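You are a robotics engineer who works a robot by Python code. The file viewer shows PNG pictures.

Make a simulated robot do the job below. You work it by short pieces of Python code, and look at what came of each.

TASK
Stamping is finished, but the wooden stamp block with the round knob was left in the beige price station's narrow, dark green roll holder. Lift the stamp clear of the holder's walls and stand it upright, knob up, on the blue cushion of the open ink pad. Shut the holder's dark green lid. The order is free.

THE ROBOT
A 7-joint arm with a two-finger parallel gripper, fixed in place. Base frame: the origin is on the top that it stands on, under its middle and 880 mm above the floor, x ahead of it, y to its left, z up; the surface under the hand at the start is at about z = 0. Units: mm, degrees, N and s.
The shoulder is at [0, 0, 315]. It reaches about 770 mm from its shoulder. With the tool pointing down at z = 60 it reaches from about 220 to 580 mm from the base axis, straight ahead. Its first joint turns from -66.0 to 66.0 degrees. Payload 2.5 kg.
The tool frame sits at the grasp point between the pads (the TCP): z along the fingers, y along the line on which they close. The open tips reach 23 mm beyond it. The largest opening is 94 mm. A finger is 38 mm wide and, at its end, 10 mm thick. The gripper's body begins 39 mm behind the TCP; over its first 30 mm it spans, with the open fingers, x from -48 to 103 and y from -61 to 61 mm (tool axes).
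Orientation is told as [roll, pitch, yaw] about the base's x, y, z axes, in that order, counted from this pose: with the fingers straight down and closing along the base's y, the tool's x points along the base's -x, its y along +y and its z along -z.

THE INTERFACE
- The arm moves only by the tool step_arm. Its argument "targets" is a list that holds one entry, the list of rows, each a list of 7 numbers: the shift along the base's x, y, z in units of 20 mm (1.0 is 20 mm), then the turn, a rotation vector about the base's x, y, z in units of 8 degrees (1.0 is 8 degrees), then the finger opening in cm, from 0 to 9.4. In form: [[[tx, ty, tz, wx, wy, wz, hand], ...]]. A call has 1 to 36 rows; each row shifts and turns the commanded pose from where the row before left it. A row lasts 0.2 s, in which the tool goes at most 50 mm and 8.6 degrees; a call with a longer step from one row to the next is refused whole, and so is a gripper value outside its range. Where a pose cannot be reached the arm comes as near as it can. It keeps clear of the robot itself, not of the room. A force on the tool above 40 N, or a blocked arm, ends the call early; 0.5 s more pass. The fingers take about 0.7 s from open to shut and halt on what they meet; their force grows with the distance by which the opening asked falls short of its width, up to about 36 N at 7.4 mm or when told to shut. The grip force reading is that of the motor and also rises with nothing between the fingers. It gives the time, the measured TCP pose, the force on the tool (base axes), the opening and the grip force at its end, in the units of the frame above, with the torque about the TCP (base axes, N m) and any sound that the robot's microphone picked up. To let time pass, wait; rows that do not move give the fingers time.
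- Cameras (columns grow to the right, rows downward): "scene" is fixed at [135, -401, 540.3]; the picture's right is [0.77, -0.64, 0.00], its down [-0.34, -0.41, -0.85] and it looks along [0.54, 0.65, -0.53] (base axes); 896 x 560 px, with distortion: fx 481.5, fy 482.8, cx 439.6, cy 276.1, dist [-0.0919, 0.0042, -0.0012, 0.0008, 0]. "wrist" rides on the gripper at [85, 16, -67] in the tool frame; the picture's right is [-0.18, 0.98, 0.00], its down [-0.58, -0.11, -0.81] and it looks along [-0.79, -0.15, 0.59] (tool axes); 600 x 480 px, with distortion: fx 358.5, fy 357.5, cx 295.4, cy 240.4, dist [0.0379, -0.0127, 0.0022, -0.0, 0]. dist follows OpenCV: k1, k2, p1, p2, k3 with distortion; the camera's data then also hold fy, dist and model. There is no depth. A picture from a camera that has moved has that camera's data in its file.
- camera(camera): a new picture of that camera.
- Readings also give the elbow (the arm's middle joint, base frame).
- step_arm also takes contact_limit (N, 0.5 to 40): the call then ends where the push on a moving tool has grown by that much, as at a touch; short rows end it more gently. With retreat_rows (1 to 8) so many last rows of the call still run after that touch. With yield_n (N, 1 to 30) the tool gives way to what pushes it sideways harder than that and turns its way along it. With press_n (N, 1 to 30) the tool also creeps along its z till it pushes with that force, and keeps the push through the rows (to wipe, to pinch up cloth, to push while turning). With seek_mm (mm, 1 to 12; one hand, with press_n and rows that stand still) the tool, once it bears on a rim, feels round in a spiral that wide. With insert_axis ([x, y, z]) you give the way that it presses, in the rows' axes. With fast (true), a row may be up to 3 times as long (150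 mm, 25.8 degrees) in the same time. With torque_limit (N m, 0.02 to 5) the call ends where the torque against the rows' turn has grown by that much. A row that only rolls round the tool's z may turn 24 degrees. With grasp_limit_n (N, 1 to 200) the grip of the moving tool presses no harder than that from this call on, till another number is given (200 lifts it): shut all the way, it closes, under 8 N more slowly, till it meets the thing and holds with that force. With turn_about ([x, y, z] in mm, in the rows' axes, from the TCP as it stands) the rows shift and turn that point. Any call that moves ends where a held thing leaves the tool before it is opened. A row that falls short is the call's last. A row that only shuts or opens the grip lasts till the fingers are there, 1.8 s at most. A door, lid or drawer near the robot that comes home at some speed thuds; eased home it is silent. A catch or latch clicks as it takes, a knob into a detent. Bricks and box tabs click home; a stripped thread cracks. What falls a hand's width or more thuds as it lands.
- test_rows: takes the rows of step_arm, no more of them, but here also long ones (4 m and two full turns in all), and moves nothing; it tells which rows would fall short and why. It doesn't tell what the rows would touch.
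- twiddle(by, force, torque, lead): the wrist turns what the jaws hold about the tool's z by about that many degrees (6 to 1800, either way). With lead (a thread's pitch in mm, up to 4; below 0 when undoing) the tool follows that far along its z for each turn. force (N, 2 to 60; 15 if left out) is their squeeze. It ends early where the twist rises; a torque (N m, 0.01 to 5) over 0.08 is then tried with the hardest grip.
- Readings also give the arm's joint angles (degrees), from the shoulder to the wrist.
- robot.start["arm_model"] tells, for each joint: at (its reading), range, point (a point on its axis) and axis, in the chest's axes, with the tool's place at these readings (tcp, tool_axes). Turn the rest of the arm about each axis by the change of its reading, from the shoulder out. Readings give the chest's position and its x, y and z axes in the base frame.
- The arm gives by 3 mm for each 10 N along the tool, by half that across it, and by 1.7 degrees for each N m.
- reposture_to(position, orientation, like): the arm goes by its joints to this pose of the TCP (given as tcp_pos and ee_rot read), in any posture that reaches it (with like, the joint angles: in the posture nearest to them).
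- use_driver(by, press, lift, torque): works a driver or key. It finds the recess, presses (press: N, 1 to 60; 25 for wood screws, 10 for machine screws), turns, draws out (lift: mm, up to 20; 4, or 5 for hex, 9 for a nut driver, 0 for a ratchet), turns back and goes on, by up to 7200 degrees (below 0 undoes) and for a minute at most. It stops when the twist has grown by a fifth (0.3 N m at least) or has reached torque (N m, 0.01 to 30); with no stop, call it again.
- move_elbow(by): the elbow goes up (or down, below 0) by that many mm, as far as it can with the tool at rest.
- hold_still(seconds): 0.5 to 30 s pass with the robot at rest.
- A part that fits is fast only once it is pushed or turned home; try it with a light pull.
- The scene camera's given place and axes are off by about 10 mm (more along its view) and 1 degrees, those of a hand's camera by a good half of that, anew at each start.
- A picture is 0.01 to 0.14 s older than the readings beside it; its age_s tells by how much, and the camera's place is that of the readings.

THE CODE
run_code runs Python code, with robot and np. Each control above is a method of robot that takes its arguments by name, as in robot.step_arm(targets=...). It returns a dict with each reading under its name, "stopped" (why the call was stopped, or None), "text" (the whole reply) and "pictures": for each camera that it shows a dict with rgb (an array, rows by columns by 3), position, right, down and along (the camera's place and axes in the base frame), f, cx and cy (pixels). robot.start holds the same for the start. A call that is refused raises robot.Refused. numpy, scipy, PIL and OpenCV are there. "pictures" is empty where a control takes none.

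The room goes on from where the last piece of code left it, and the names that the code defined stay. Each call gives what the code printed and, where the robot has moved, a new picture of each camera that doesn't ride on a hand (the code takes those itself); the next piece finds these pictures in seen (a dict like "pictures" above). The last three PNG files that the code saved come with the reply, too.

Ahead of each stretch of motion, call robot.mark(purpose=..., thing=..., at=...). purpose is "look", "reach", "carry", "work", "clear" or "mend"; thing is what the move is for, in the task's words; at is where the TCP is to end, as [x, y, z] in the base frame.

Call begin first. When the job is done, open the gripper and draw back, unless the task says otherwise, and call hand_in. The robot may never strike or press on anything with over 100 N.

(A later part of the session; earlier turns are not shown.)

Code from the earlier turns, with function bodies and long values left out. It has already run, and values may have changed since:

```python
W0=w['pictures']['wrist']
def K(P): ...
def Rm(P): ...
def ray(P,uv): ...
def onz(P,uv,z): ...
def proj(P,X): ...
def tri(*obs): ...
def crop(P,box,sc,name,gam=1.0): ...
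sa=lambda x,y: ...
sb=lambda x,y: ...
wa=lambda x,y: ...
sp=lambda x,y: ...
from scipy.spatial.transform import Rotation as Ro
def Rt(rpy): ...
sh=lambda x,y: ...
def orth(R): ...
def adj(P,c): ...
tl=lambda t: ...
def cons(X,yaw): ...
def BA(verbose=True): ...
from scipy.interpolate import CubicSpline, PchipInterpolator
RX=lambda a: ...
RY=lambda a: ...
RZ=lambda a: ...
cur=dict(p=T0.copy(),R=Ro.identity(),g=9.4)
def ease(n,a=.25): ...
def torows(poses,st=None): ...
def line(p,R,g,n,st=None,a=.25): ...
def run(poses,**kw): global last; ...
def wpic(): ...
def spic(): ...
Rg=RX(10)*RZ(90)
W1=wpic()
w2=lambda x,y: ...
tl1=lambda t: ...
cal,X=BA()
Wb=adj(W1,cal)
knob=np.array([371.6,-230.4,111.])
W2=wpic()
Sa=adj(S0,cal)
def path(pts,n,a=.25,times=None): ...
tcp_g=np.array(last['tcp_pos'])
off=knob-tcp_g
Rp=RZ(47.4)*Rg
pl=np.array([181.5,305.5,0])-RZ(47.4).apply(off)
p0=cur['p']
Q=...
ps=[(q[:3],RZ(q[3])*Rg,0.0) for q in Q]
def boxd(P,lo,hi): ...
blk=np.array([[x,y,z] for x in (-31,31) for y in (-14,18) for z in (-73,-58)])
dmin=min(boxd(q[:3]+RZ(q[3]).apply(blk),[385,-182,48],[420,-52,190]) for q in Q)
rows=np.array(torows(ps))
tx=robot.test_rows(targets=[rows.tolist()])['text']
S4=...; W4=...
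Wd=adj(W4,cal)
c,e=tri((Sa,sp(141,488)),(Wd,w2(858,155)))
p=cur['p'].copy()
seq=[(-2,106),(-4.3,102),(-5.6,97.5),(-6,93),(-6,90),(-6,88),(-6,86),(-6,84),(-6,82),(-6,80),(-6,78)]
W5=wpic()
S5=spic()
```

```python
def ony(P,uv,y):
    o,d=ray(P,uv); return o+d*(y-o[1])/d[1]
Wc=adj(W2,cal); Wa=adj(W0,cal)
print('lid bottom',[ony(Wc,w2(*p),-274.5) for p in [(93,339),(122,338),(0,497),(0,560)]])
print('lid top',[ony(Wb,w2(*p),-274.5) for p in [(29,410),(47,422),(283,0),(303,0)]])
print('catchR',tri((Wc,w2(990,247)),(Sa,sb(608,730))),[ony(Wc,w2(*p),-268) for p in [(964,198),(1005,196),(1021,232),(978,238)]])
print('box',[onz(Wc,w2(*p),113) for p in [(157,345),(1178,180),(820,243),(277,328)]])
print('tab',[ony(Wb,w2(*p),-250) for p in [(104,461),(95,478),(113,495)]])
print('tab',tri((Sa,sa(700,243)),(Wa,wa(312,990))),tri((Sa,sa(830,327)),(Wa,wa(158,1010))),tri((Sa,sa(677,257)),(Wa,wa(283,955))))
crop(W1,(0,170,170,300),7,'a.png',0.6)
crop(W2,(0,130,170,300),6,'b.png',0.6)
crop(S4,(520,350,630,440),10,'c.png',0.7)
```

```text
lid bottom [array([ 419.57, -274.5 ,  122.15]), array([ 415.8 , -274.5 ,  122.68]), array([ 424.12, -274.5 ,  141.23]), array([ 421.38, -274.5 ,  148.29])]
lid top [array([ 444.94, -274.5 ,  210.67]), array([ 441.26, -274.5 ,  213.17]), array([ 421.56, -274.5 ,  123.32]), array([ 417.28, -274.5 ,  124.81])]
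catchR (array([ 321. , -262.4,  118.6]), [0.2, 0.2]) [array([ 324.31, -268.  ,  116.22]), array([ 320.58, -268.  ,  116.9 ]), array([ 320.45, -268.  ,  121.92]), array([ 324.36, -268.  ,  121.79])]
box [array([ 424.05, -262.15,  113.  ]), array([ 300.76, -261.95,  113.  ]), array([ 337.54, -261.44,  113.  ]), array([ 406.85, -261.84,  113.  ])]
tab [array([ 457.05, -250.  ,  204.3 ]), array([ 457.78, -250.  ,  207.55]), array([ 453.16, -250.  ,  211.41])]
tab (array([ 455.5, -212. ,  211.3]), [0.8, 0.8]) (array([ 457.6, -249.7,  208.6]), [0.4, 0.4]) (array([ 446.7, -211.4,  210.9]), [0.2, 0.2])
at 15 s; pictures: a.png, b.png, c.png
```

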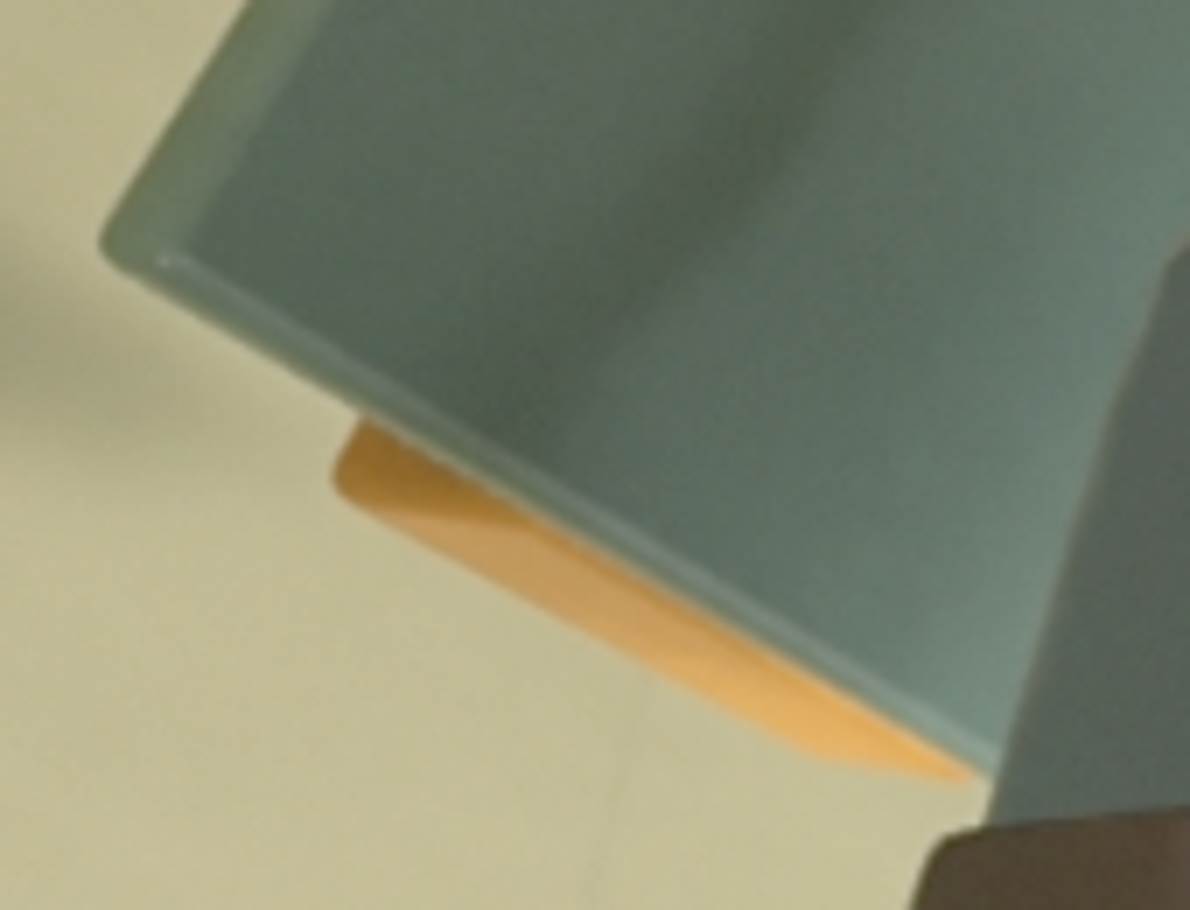

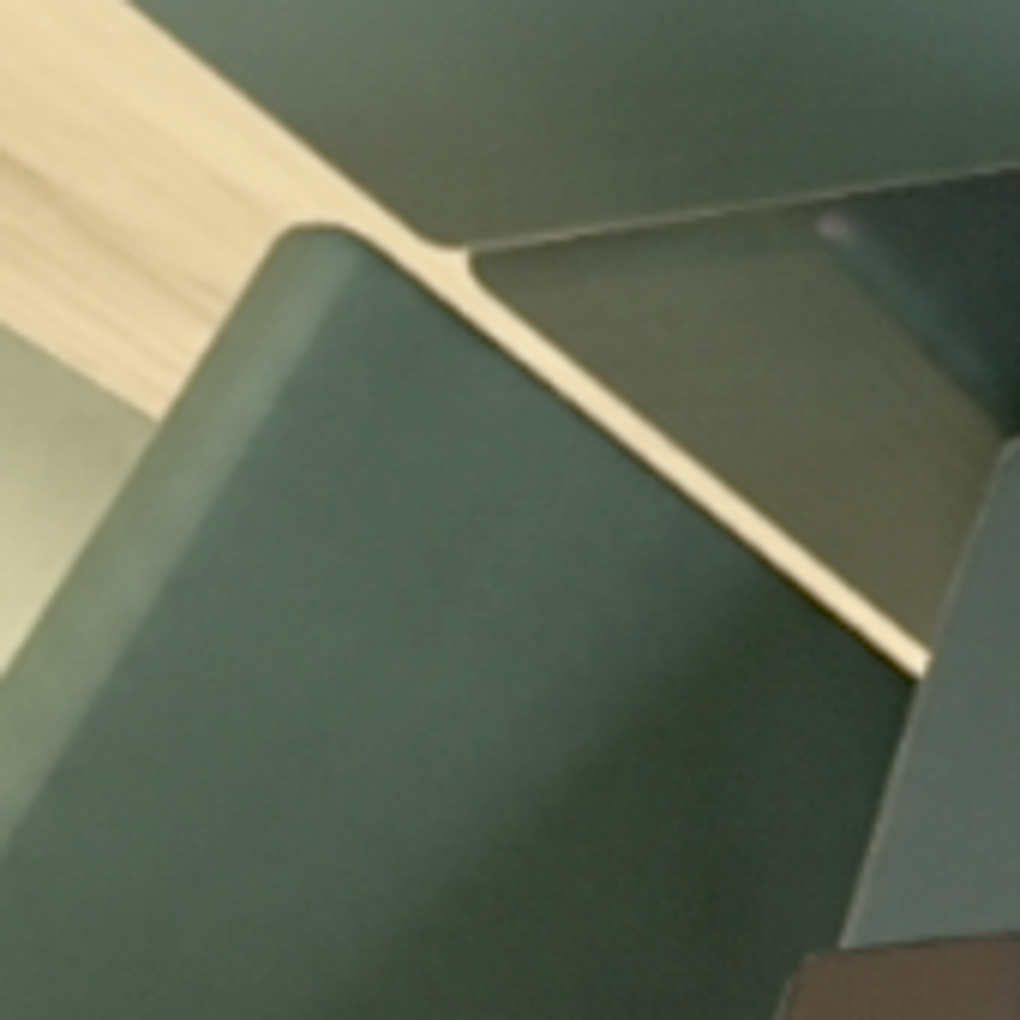

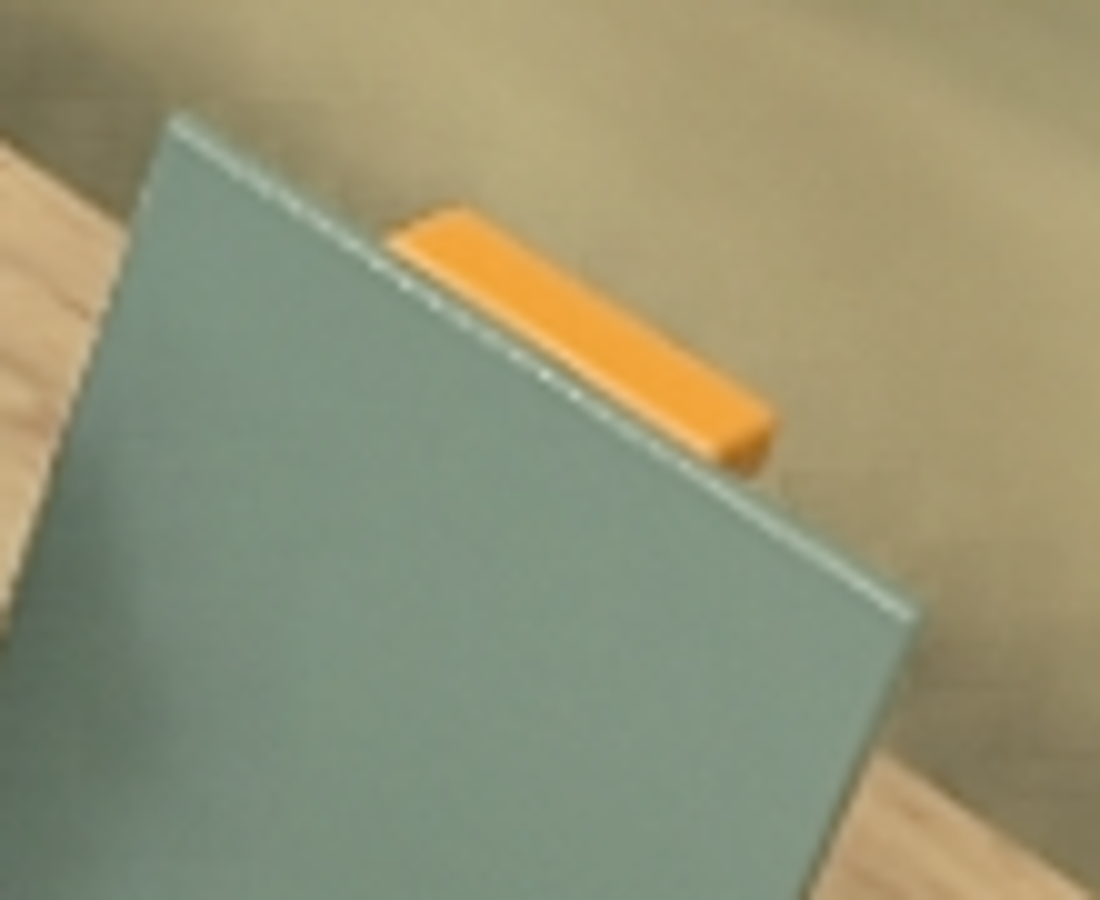

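```python
p0=cur['p'].copy(); Rc=Rp; cur['R']=Rp; Rl=RZ(90)
H=np.array([447.5,-233,246.])
Q=path([[*p0,0],[p0[0]+3,p0[1]-4,135,0],[225,235,195,.17],[330,40,262,.6],[425,-165,275,.95],[446,-228,260,1],[*H,1]],21,a=.14,times=[0,.8,1.45,2.55,3.65,4.25,4.55])
d=(Rl*Rc.inv()).as_rotvec()
ps=[(p0,Rc,4.8)]+[(q[:3],Ro.from_rotvec(d*q[3])*Rc,4.8 if q[2]<200 else 3.1) for q in Q]
rows=np.array(torows(ps)); tx=robot.test_rows(targets=[rows.tolist()])['text']
print(Q.round(1),np.linalg.norm(rows[:,:3],axis=1)*20,tx)
if 'every row' in tx and (np.linalg.norm(rows[:,:3],axis=1)*20).max()<50:
    k=next(i for i,q in enumerate(ps) if q[0][2]>128)+1
    robot.mark(purpose='clear',thing='wooden stamp block on the ink pad',at=[float(v) for v in ps[k-1][0].round(1)])
    run(ps[:k])
    robot.mark(purpose='reach',thing="roll holder's dark green lid",at=[447.5,-233.,221.])
    if not last['stopped']: run(ps[k:])
    W6=wpic(); S6=spic(); crop(W6,(0,0,600,480),2,'w6.png',0.7); crop(S6,(130,310,290,420),6,'s6.png',0.7)
```

```text
[[ 182.   298.7   88.     0. ]
 [ 182.1  298.5   94.4    0. ]
 [ 182.7  297.8  106.6    0. ]
 [ 183.9  296.1  123.3    0. ]
 [ 186.8  292.2  142.2    0. ]
 [ 200.8  271.9  166.6    0.1]
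 [ 220.7  241.8  190.5    0.2]
 [ 240.9  208.4  209.9    0.2]
 [ 264.7  165.6  228.8    0.3]
 [ 290.5  117.3  245.5    0.4]
 [ 315.9   68.   257.7    0.5]
 [ 339.6   20.7  264.     0.6]
 [ 364.3  -29.7  268.4    0.7]
 [ 388.7  -80.8  271.9    0.8]
 [ 410.  -128.   274.2    0.9]
 [ 425.5 -166.4  275.     1. ]
 [ 437.  -199.8  271.1    1. ]
 [ 444.8 -224.2  262.9    1. ]
 [ 446.9 -231.1  254.8    1. ]
 [ 447.5 -232.9  248.3    1. ]
 [ 447.5 -233.   246.     1. ]] [ 0.    1.93  6.35 12.3  16.76 19.56 34.72 43.25 43.58 52.54 57.18 56.88
 53.18 56.33 56.79 51.79 41.4  35.51 26.93 10.89  6.73  2.3 ] every row is in reach
at 15 s; pictures: scene
```

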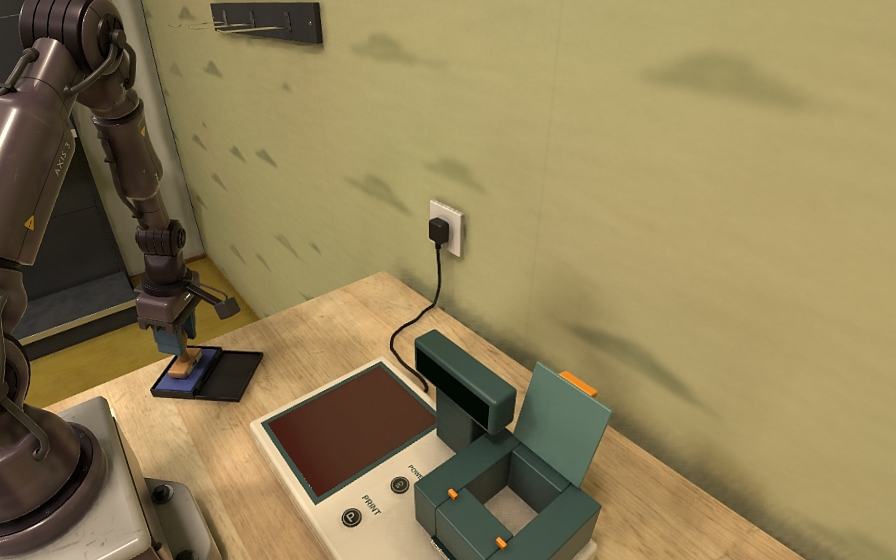

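```python
p1=p0+Rc.apply([0,0,42.])
psA=[(p0,Rc,4.8)]+line(p1,Rc,4.8,4,a=.3)
Q=path([[*p1,0],[228,235,188,.15],[330,40,258,.6],[425,-165,273,.95],[446,-228,260,1],[*H,1]],19,a=.15,times=[0,.55,1.7,2.8,3.3,3.55])
psB=[(q[:3],Ro.from_rotvec(d*q[3])*Rc,4.8 if q[2]<200 else 3.1) for q in Q]
rows=np.array(torows(psA+psB)); L=np.linalg.norm(rows[:,:3],axis=1)*20; print(L)
assert L.max()<50
robot.mark(purpose='clear',thing='wooden stamp block on the ink pad',at=[float(v) for v in p1.round(1)])
run(psA)
W5b=wpic(); crop(W5b,(0,0,600,480),1,'w5b.png',0.7)
if not last['stopped']:
    robot.mark(purpose='reach',thing="roll holder's dark green lid",at=[447.5,-233.,221.])
    run(psB)
W6=wpic(); S6=spic(); crop(W6,(0,0,600,480),2,'w6.png',0.7); crop(S6,(130,310,290,420),6,'s6.png',0.7)
```

```text
[ 0.    6.18 14.82 14.82  6.18  6.49 19.69 33.13 37.63 40.36 44.07 46.12
 46.51 45.3  45.49 48.44 48.51 45.6  39.74 36.21 30.64 12.21  7.34  2.54]
time_s: 16.1
tcp_pos: [186.6, 293.3, 126.5]
ee_rot: [-0.2, -9.9, 137.3]
ft_force: [1.3, 0.1, 0.5]
moment: [-0.01, 0.0, 0.01]
width: 47.8
grip_force: 0.0
joint angles: [-34.7, 34.6, 20.7, 120.9, -3.9, 25.4, -81.9]
elbow: [150.5, 117.9, 547.4]
joints allow a turn about the tool's z of: [280.0, -140.0]
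chest position: [1.8, -0.1, 313.9]
chest axes: [[1.0, 0.0, 0.0], [0.0, 1.0, 0.0], [0.0, 0.0, 1.0]]
cmd [187.37 293.76 127.46] [  0.  -10.  137.4]
time_s: 20.2
tcp_pos: [448.3, -234.2, 245.5]
ee_rot: [0.0, -0.3, 89.8]
ft_force: [0.2, -0.1, 0.2]
moment: [0.0, -0.03, 0.0]
width: 30.9
grip_force: 0.1
joint angles: [25.6, 42.2, -3.3, 72.8, 2.7, 65.1, -119.1]
elbow: [195.6, -96.5, 519.2]
joints allow a turn about the tool's z of: [320.0, -80.0]
chest position: [1.8, -0.1, 313.9]
chest axes: [[1.0, 0.0, 0.0], [0.0, 1.0, 0.0], [0.0, 0.0, 1.0]]
cmd [ 447.5 -233.   246. ] [ 0.  0. 90.]
at 20 s; pictures: scene, w5b.png, w6.png, s6.png
```

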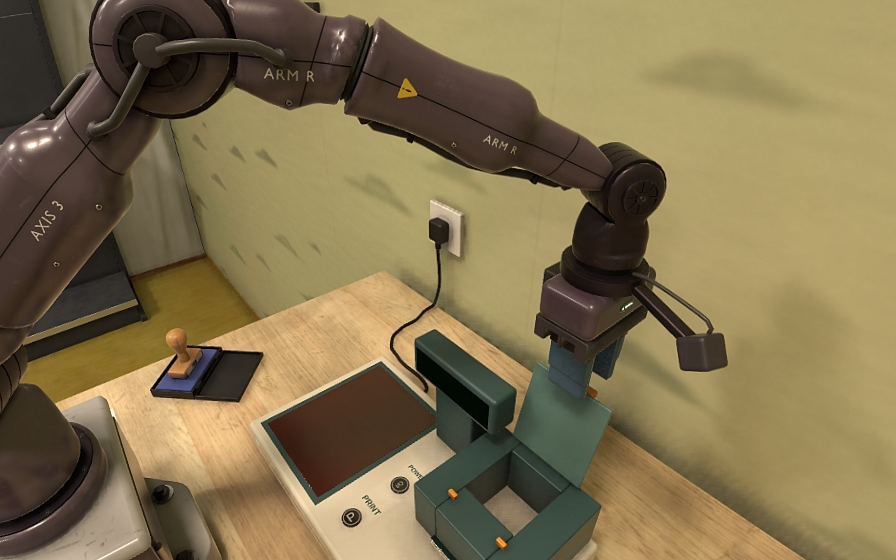

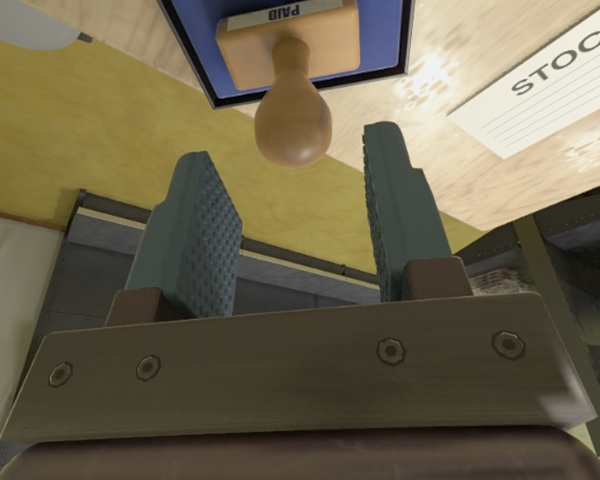

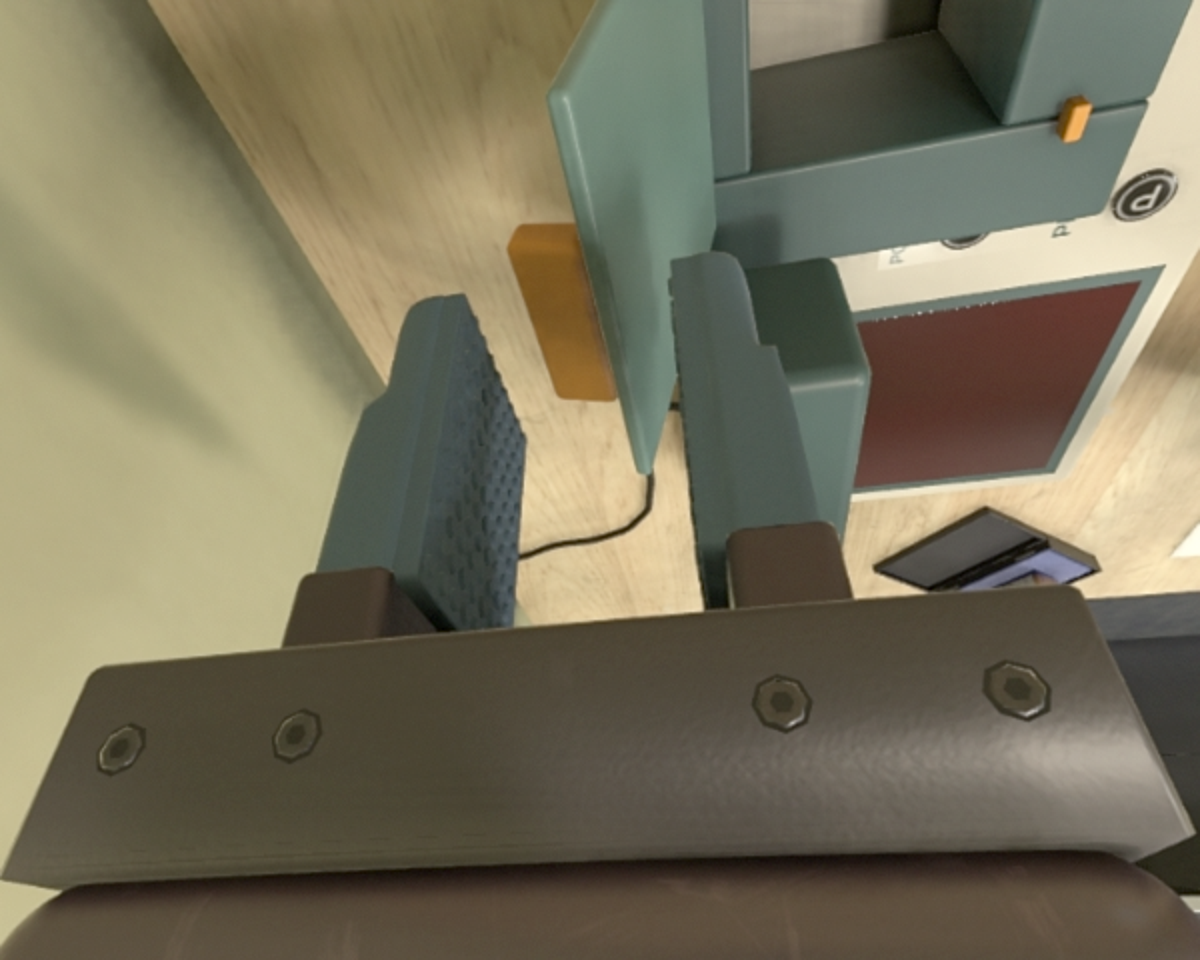

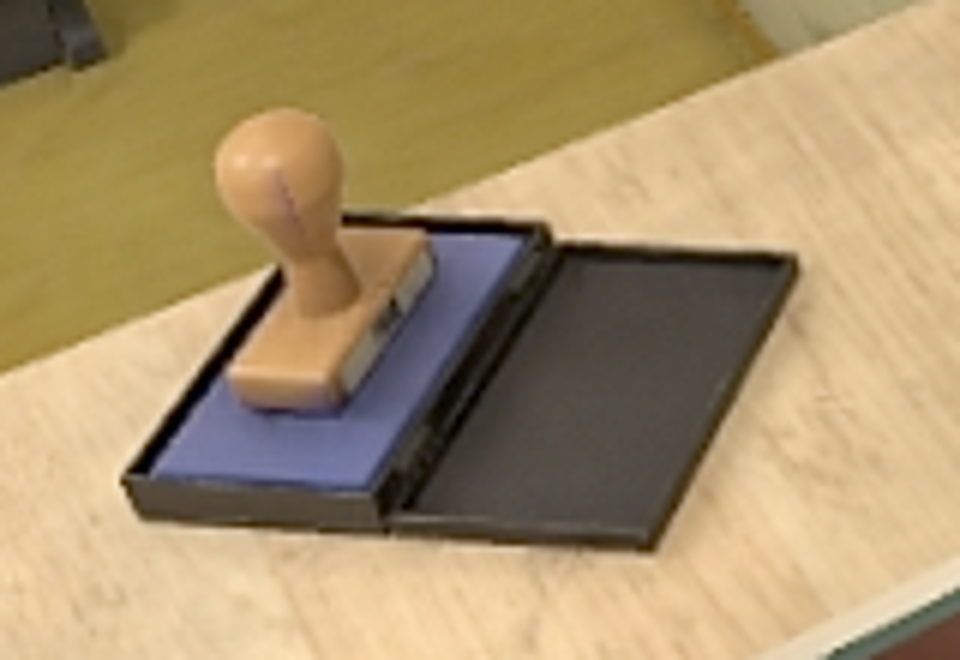

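```python
We=adj(W6,cal)
print('lid top',[ony(We,w2(*p),-274.5) for p in [(548,97),(570,95)]], [ony(We,w2(*p),-185) for p in [(638,474),(652,474)]])
print('tab',[ony(We,w2(*p),-250) for p in [(508,247),(517,225)]],[ony(We,w2(*p),-210) for p in [(556,400),(616,402)]])
print('well',[onz(We,w2(*p),113) for p in [(750,172),(1003,125)]])
xh,zh=417.3,121.; wv=31
def edge(th):   # rear fingertip's inner edge for lid angle th
    t=np.radians(th)
    pt=lambda r,h:np.array([xh-r*np.cos(t)+h*np.sin(t), zh+r*np.sin(t)+h*np.cos(t)])
    a,b,c=pt(89,15),pt(95,15),pt(70,2)
    x=max(a[0],b[0],c[0]); z=c[1]+np.interp(th,[54,105],[0,9])
    return x,z
for th in range(105,-1,-10): print(th,np.round(edge(th),1))
```

```text
lid top [array([ 445.7 , -274.5 ,  211.83]), array([ 442.6 , -274.5 ,  212.57])] [array([ 446.47, -185.  ,  210.74]), array([ 443.15, -185.  ,  211.24])]
tab [array([ 459.12, -250.  ,  208.01]), array([ 457.88, -250.  ,  202.07])] [array([ 460.52, -210.  ,  206.91]), array([ 447.41, -210.  ,  209.92])]
well [array([ 407.5 , -196.36,  113.  ]), array([ 338.53, -195.91,  113.  ])]
105 [456.4 197.1]
95 [440.5 197.8]
85 [424.5 196.4]
75 [408.8 192.8]
65 [393.3 187.2]
55 [378.8 179.7]
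45 [369.2 171.9]
35 [361.1 162.8]
25 [354.7 152.4]
15 [350.2 141. ]
5 [347.7 129.1]
at 20 s; pictures: none, as the robot has not moved
```

```python
xh=417.7
run(line([447.5,-233,221.5],Rl,3.1,4,a=.4))
def lp(th):
    x,z=edge(th); return np.array([x-wv/2,-233,z+23.5])
if not last['stopped'] and np.linalg.norm(last['ft_force'])<3:
    robot.mark(purpose='work',thing="roll holder's dark green lid",at=[float(v) for v in lp(0).round(1)])
    ps=[(np.array([445.,-233,221.]),Rl,3.1)]+[(lp(th),Rl,3.1) for th in np.linspace(105,50,19)]
    run(ps,contact_limit=10)
W7=wpic(); S7=spic(); crop(W7,(0,0,600,480),2,'w7.png',0.7); crop(S7,(410,340,650,560),4,'s7.png',0.7)
```

```text
time_s: 21.3
tcp_pos: [447.7, -236.3, 220.8]
ee_rot: [0.0, -0.3, 89.9]
ft_force: [-0.2, -0.6, -0.3]
moment: [-0.02, 0.01, -0.03]
width: 30.9
grip_force: 0.1
joint angles: [25.9, 44.2, -3.1, 74.2, 2.7, 61.7, -119.2]
elbow: [208.2, -99.9, 512.3]
joints allow a turn about the tool's z of: [320.0, -80.0]
chest position: [1.8, -0.1, 313.9]
chest axes: [[1.0, 0.0, 0.0], [0.0, 1.0, 0.0], [0.0, 0.0, 1.0]]
cmd [ 447.5 -233.   221.5] [ 0.  0. 90.]
time_s: 25.8
tcp_pos: [359.4, -233.5, 199.6]
ee_rot: [0.0, -0.2, 89.9]
ft_force: [0.4, 0.7, 0.7]
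moment: [0.02, -0.02, -0.03]
width: 30.9
grip_force: 0.1
joint angles: [30.8, 33.3, -3.0, 98.8, 2.5, 48.1, -124.8]
elbow: [159.7, -96.2, 548.0]
joints allow a turn about the tool's z of: [340.0, -70.0]
chest position: [1.8, -0.1, 313.9]
chest axes: [[1.0, 0.0, 0.0], [0.0, 1.0, 0.0], [0.0, 0.0, 1.0]]
cmd [ 358.74 -233.    199.41] [ 0.  0. 90.]
at 26 s; pictures: scene, w7.png, s7.png
```

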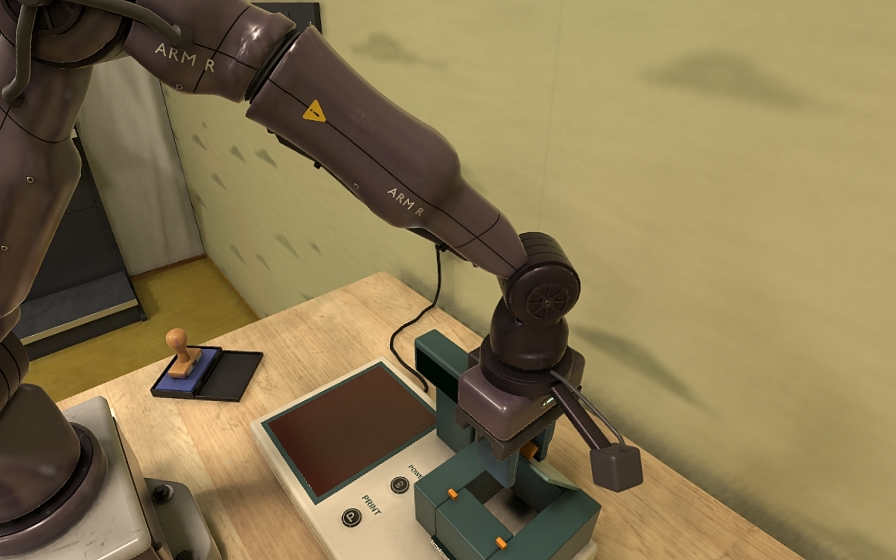

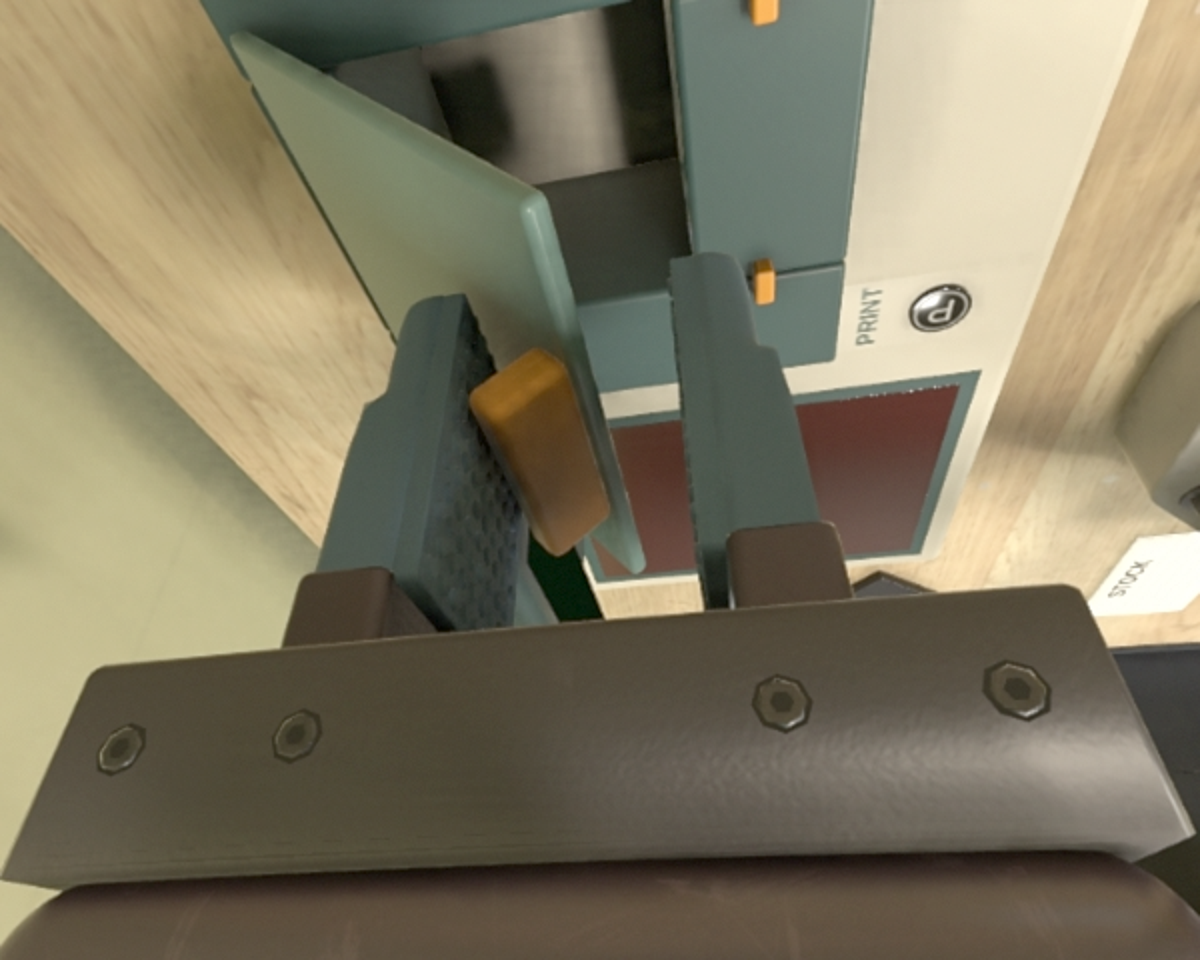

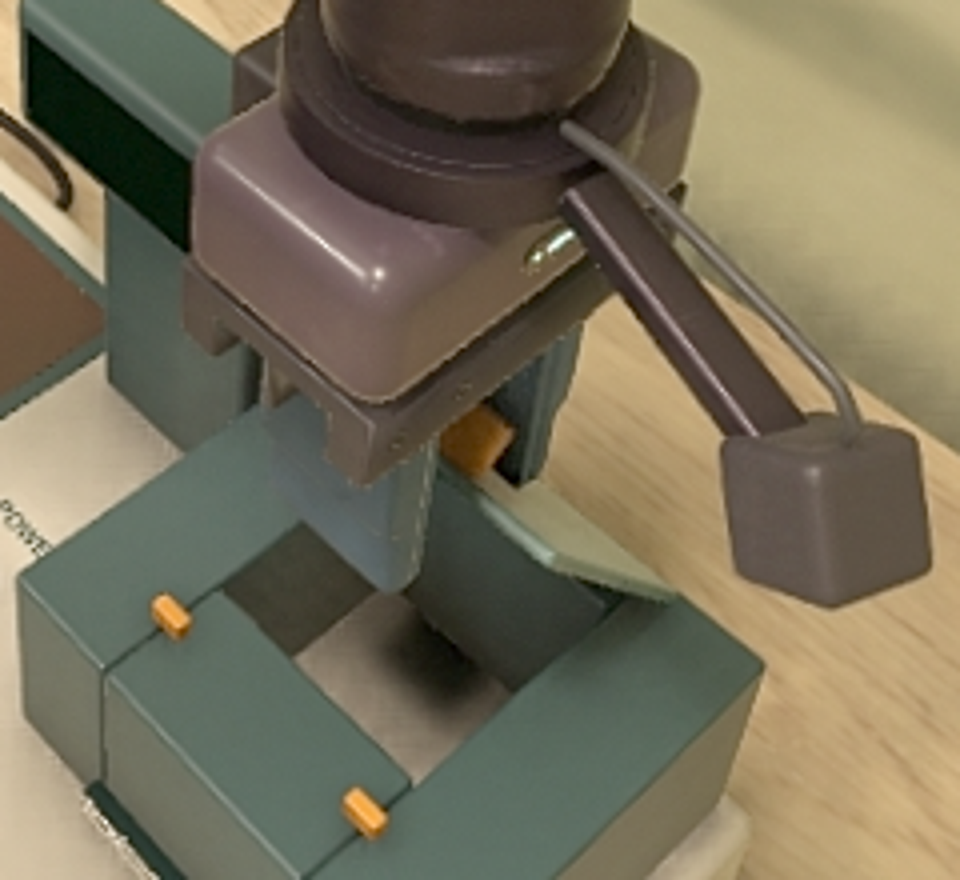

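```python
Wf=adj(W7,cal)
b2=ony(Wf,w2(236,35),-274.5); t2=ony(Wf,w2(536,200),-274.5); print(b2,t2,ony(Wf,w2(640,572),-185),np.linalg.norm(t2-b2))
b1=np.array([417.7,122.4]);t1=np.array([444.1,212.2]); b2=b2[[0,2]];t2=t2[[0,2]]
z=lambda v:v[0]+1j*v[1]
r=z(t2-b2)/z(t1-b1); r/=abs(r); m1=z((b1+t1)/2); m2=z((b2+t2)/2)
h=(m2-r*m1)/(1-r); print('turn',np.degrees(np.angle(r)),'hinge',h,'angle now',180-np.degrees(np.angle(z(t2-b2))))
rc=-1/(z(t2-b2)/abs(z(t2-b2))); print('closed',h+rc*(z(b2)-h),h+rc*(z(t2)-h))
print('tab',[ony(Wf,w2(*p),-250) for p in [(470,397),(488,424),(535,348),(563,366)]])
```

```text
[ 418.24 -274.5   119.2 ] [ 357.26 -274.5   191.4 ] [ 358.05 -185.    191.55] 94.50361055655458
turn 56.56193422298997 hinge (420.47469059734016+121.2005250987725j) angle now 49.82069717830211
closed (420.558216648269+118.20017561229848j) (326.0546060917145+118.20017561229847j)
tab [array([ 373.23, -250.  ,  197.11]), array([ 370.07, -250.  ,  202.73]), array([ 364.08, -250.  ,  188.99]), array([ 359.75, -250.  ,  193.59])]
at 26 s; pictures: none, as the robot has not moved
```

```python
def lp2(ph):
    t=np.radians(ph); return np.array([420.0-72*np.cos(t)-15.5,np.interp(ph,[10,50],[-230,-233]),121+72*np.sin(t)+23])
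ps=[(lp2(ph),Rl,3.1) for ph in [48,44.5,41,37.5,34,30.5,27,23.5,20,16.5,13,10,7.5,5.5,4,2.5,1,-.5,-2,-3.5,-5,-6]]
run(ps,contact_limit=7)
W8=wpic(); S8=spic(); crop(W8,(0,0,600,480),2,'w8.png',0.7); crop(S8,(410,340,650,560),4,'s8.png',0.7)
```

```text
time_s: 30.6
tcp_pos: [333.5, -230.0, 142.5]
ee_rot: [-0.1, -0.2, 89.9]
ft_force: [-1.1, 0.3, 1.2]
moment: [0.0, 0.02, 0.01]
width: 30.9
grip_force: 0.0
joint angles: [32.9, 37.2, -2.3, 106.1, 2.6, 36.8, -126.7]
elbow: [171.0, -110.7, 536.4]
joints allow a turn about the tool's z of: [350.0, -70.0]
chest position: [1.8, -0.1, 313.9]
chest axes: [[1.0, 0.0, 0.0], [0.0, 1.0, 0.0], [0.0, 0.0, 1.0]]
heard: click
stopped in row 21: the force on the tool changed by as much as was asked; the commanded pose now lies on the row's line, as far along as the tool got
cmd [ 333.5 -230.   142.5] [-0.1 -0.2 89.9]
at 31 s; pictures: scene, w8.png, s8.png
```

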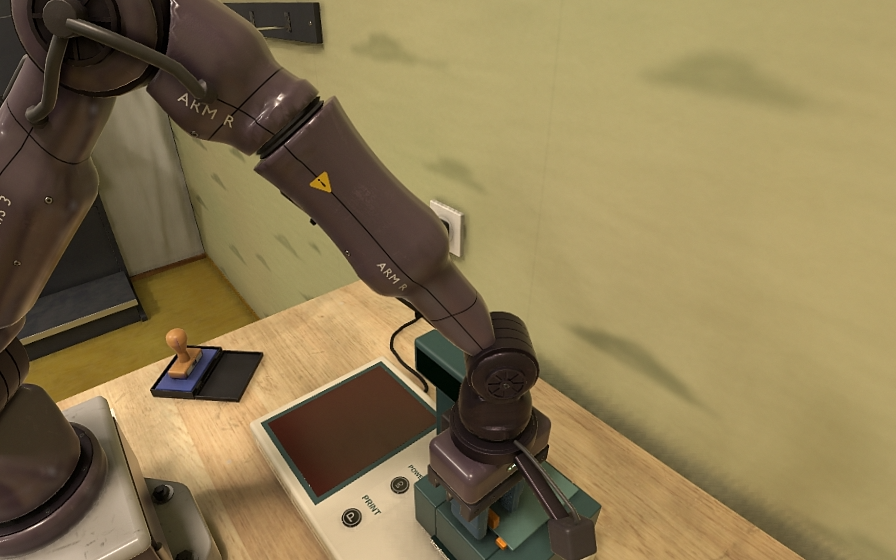

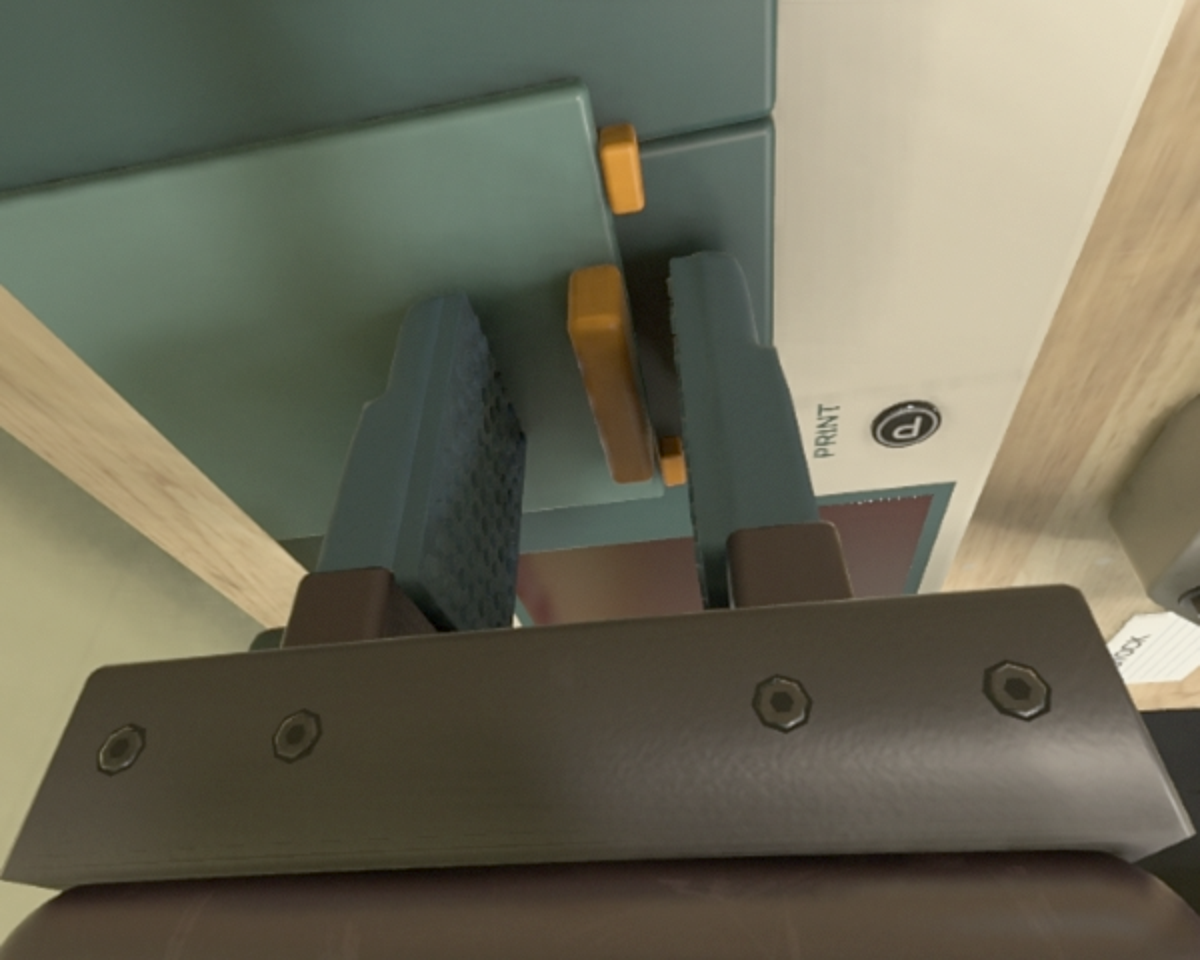

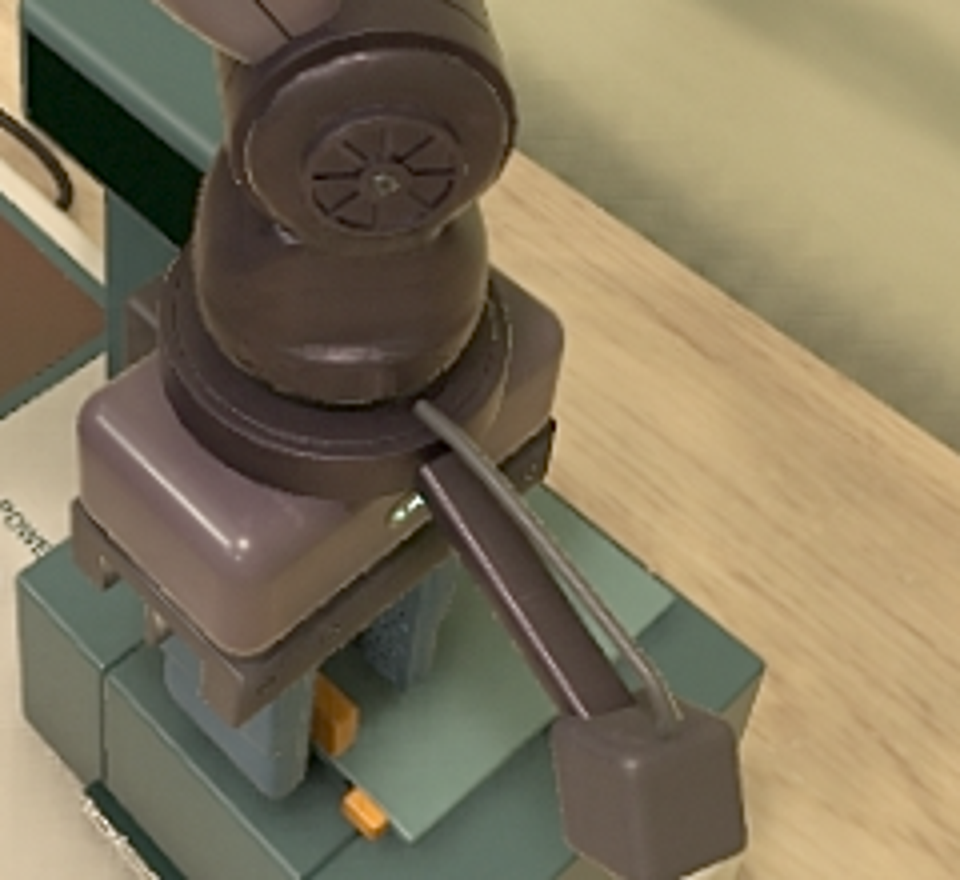

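```python
p0=cur['p'].copy(); cur['R']=Rl
E=np.array([318.,-222,280])
robot.mark(purpose='clear',thing="roll holder's dark green lid",at=E.tolist())
Q=path([p0,p0+[0,0,35],E],8,a=.35)
run([(q,Rl,3.1 if q[2]<175 else 9.4) for q in Q])
W9=wpic(); S9=spic(); crop(W9,(0,0,600,480),2,'w9.png',0.7); crop(S9,(400,400,620,560),5,'s9.png',0.7); crop(S9,(130,310,290,420),6,'s9b.png',0.7)
print([onz(Sa,p,113) for p in [sb(87,383),sb(1208,515)]])
```

```text
time_s: 32.6
tcp_pos: [316.7, -223.1, 280.5]
ee_rot: [0.0, -0.2, 89.9]
ft_force: [0.6, -0.1, 0.1]
moment: [-0.02, 0.0, 0.0]
width: 93.9
grip_force: 0.1
joint angles: [33.3, 18.5, -2.3, 104.3, 1.1, 57.3, -126.0]
elbow: [102.6, -63.5, 588.2]
joints allow a turn about the tool's z of: [350.0, -50.0]
chest position: [1.8, -0.1, 313.9]
chest axes: [[1.0, 0.0, 0.0], [0.0, 1.0, 0.0], [0.0, 0.0, 1.0]]
cmd [ 318. -222.  280.] [ 0.  0. 90.]
[array([ 300.95, -160.58,  113.  ]), array([ 423.19, -299.2 ,  113.  ])]
at 33 s; pictures: scene, w9.png, s9.png, s9b.png
```

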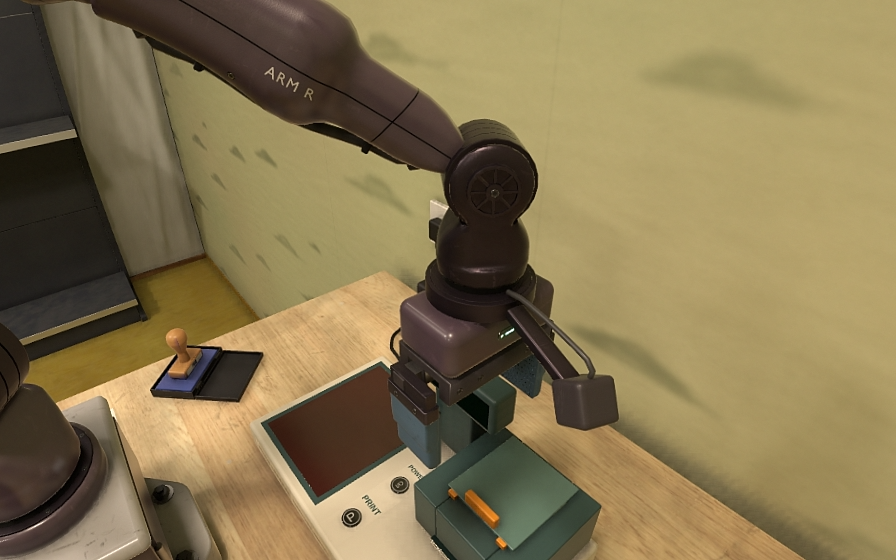

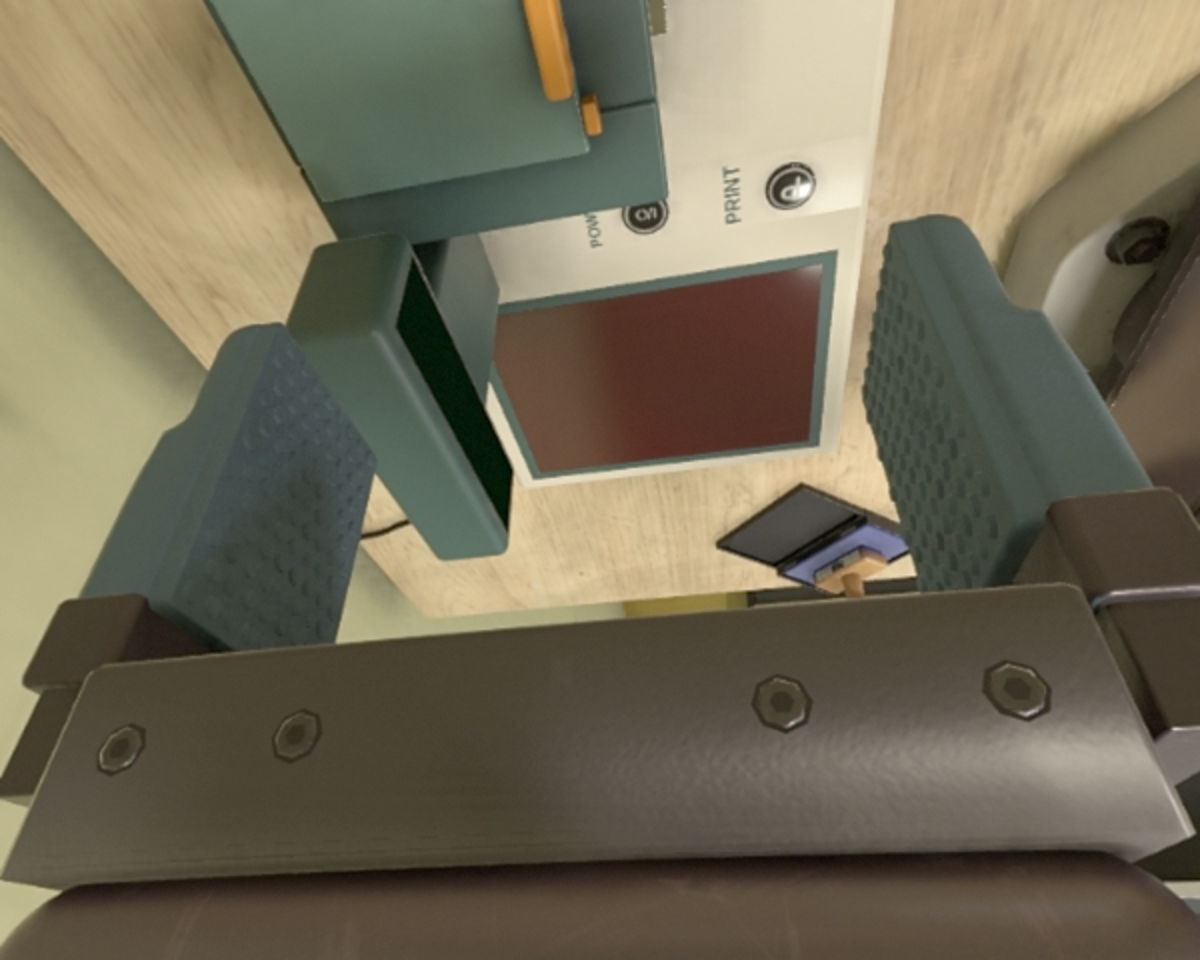

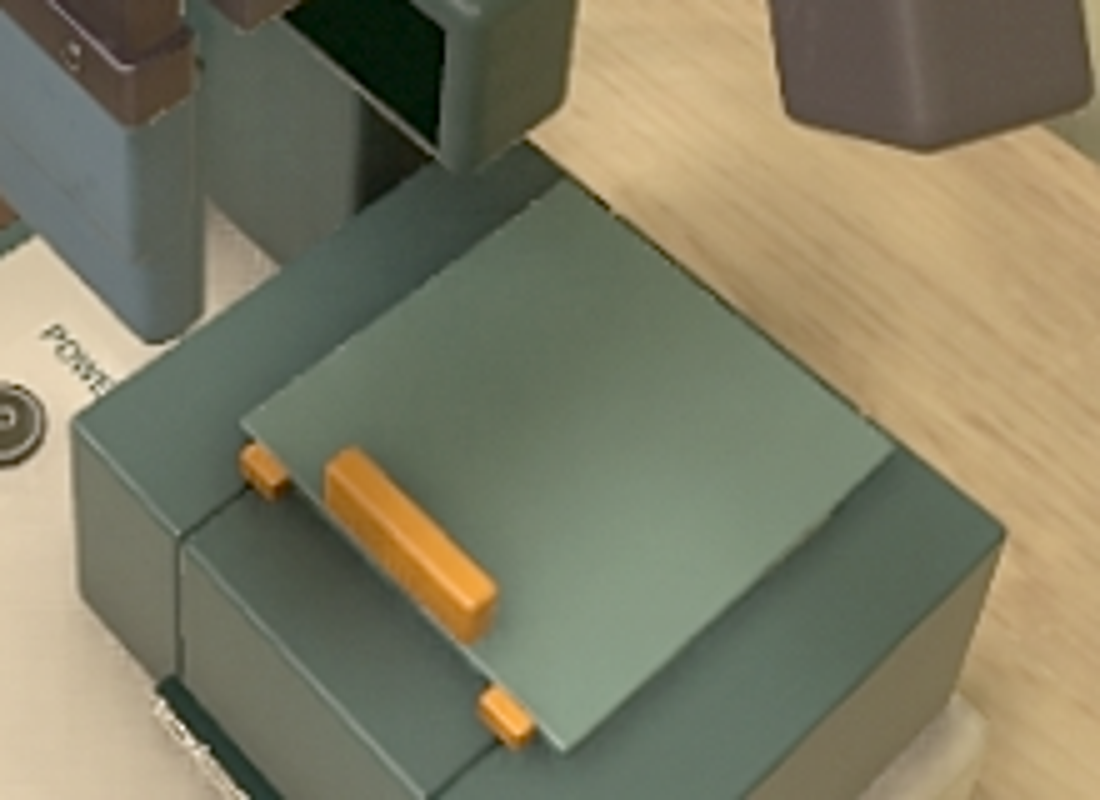

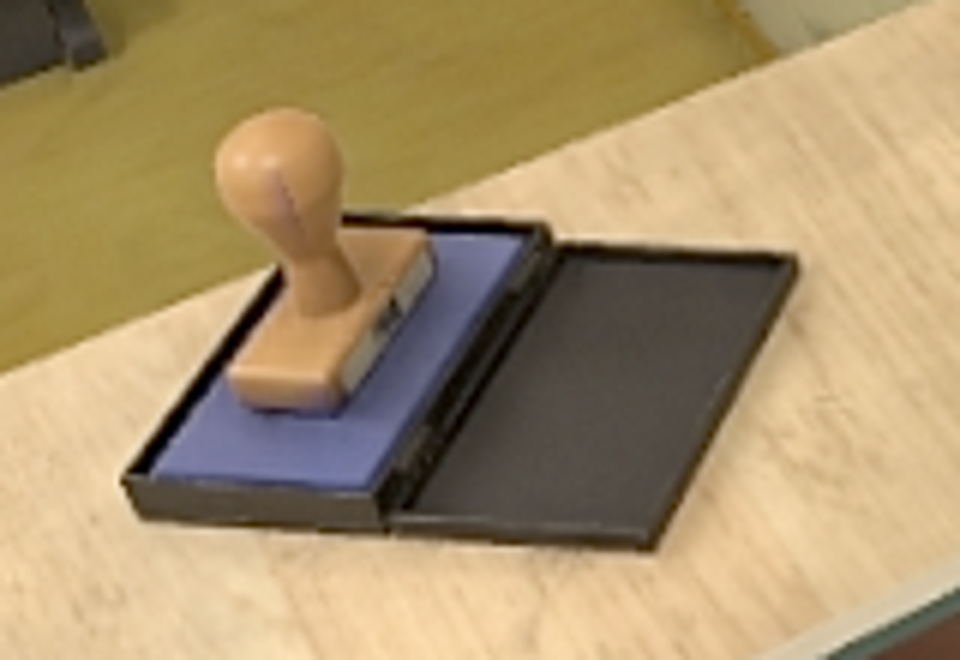

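Request:
hand_in()

```text
Handed in.
```

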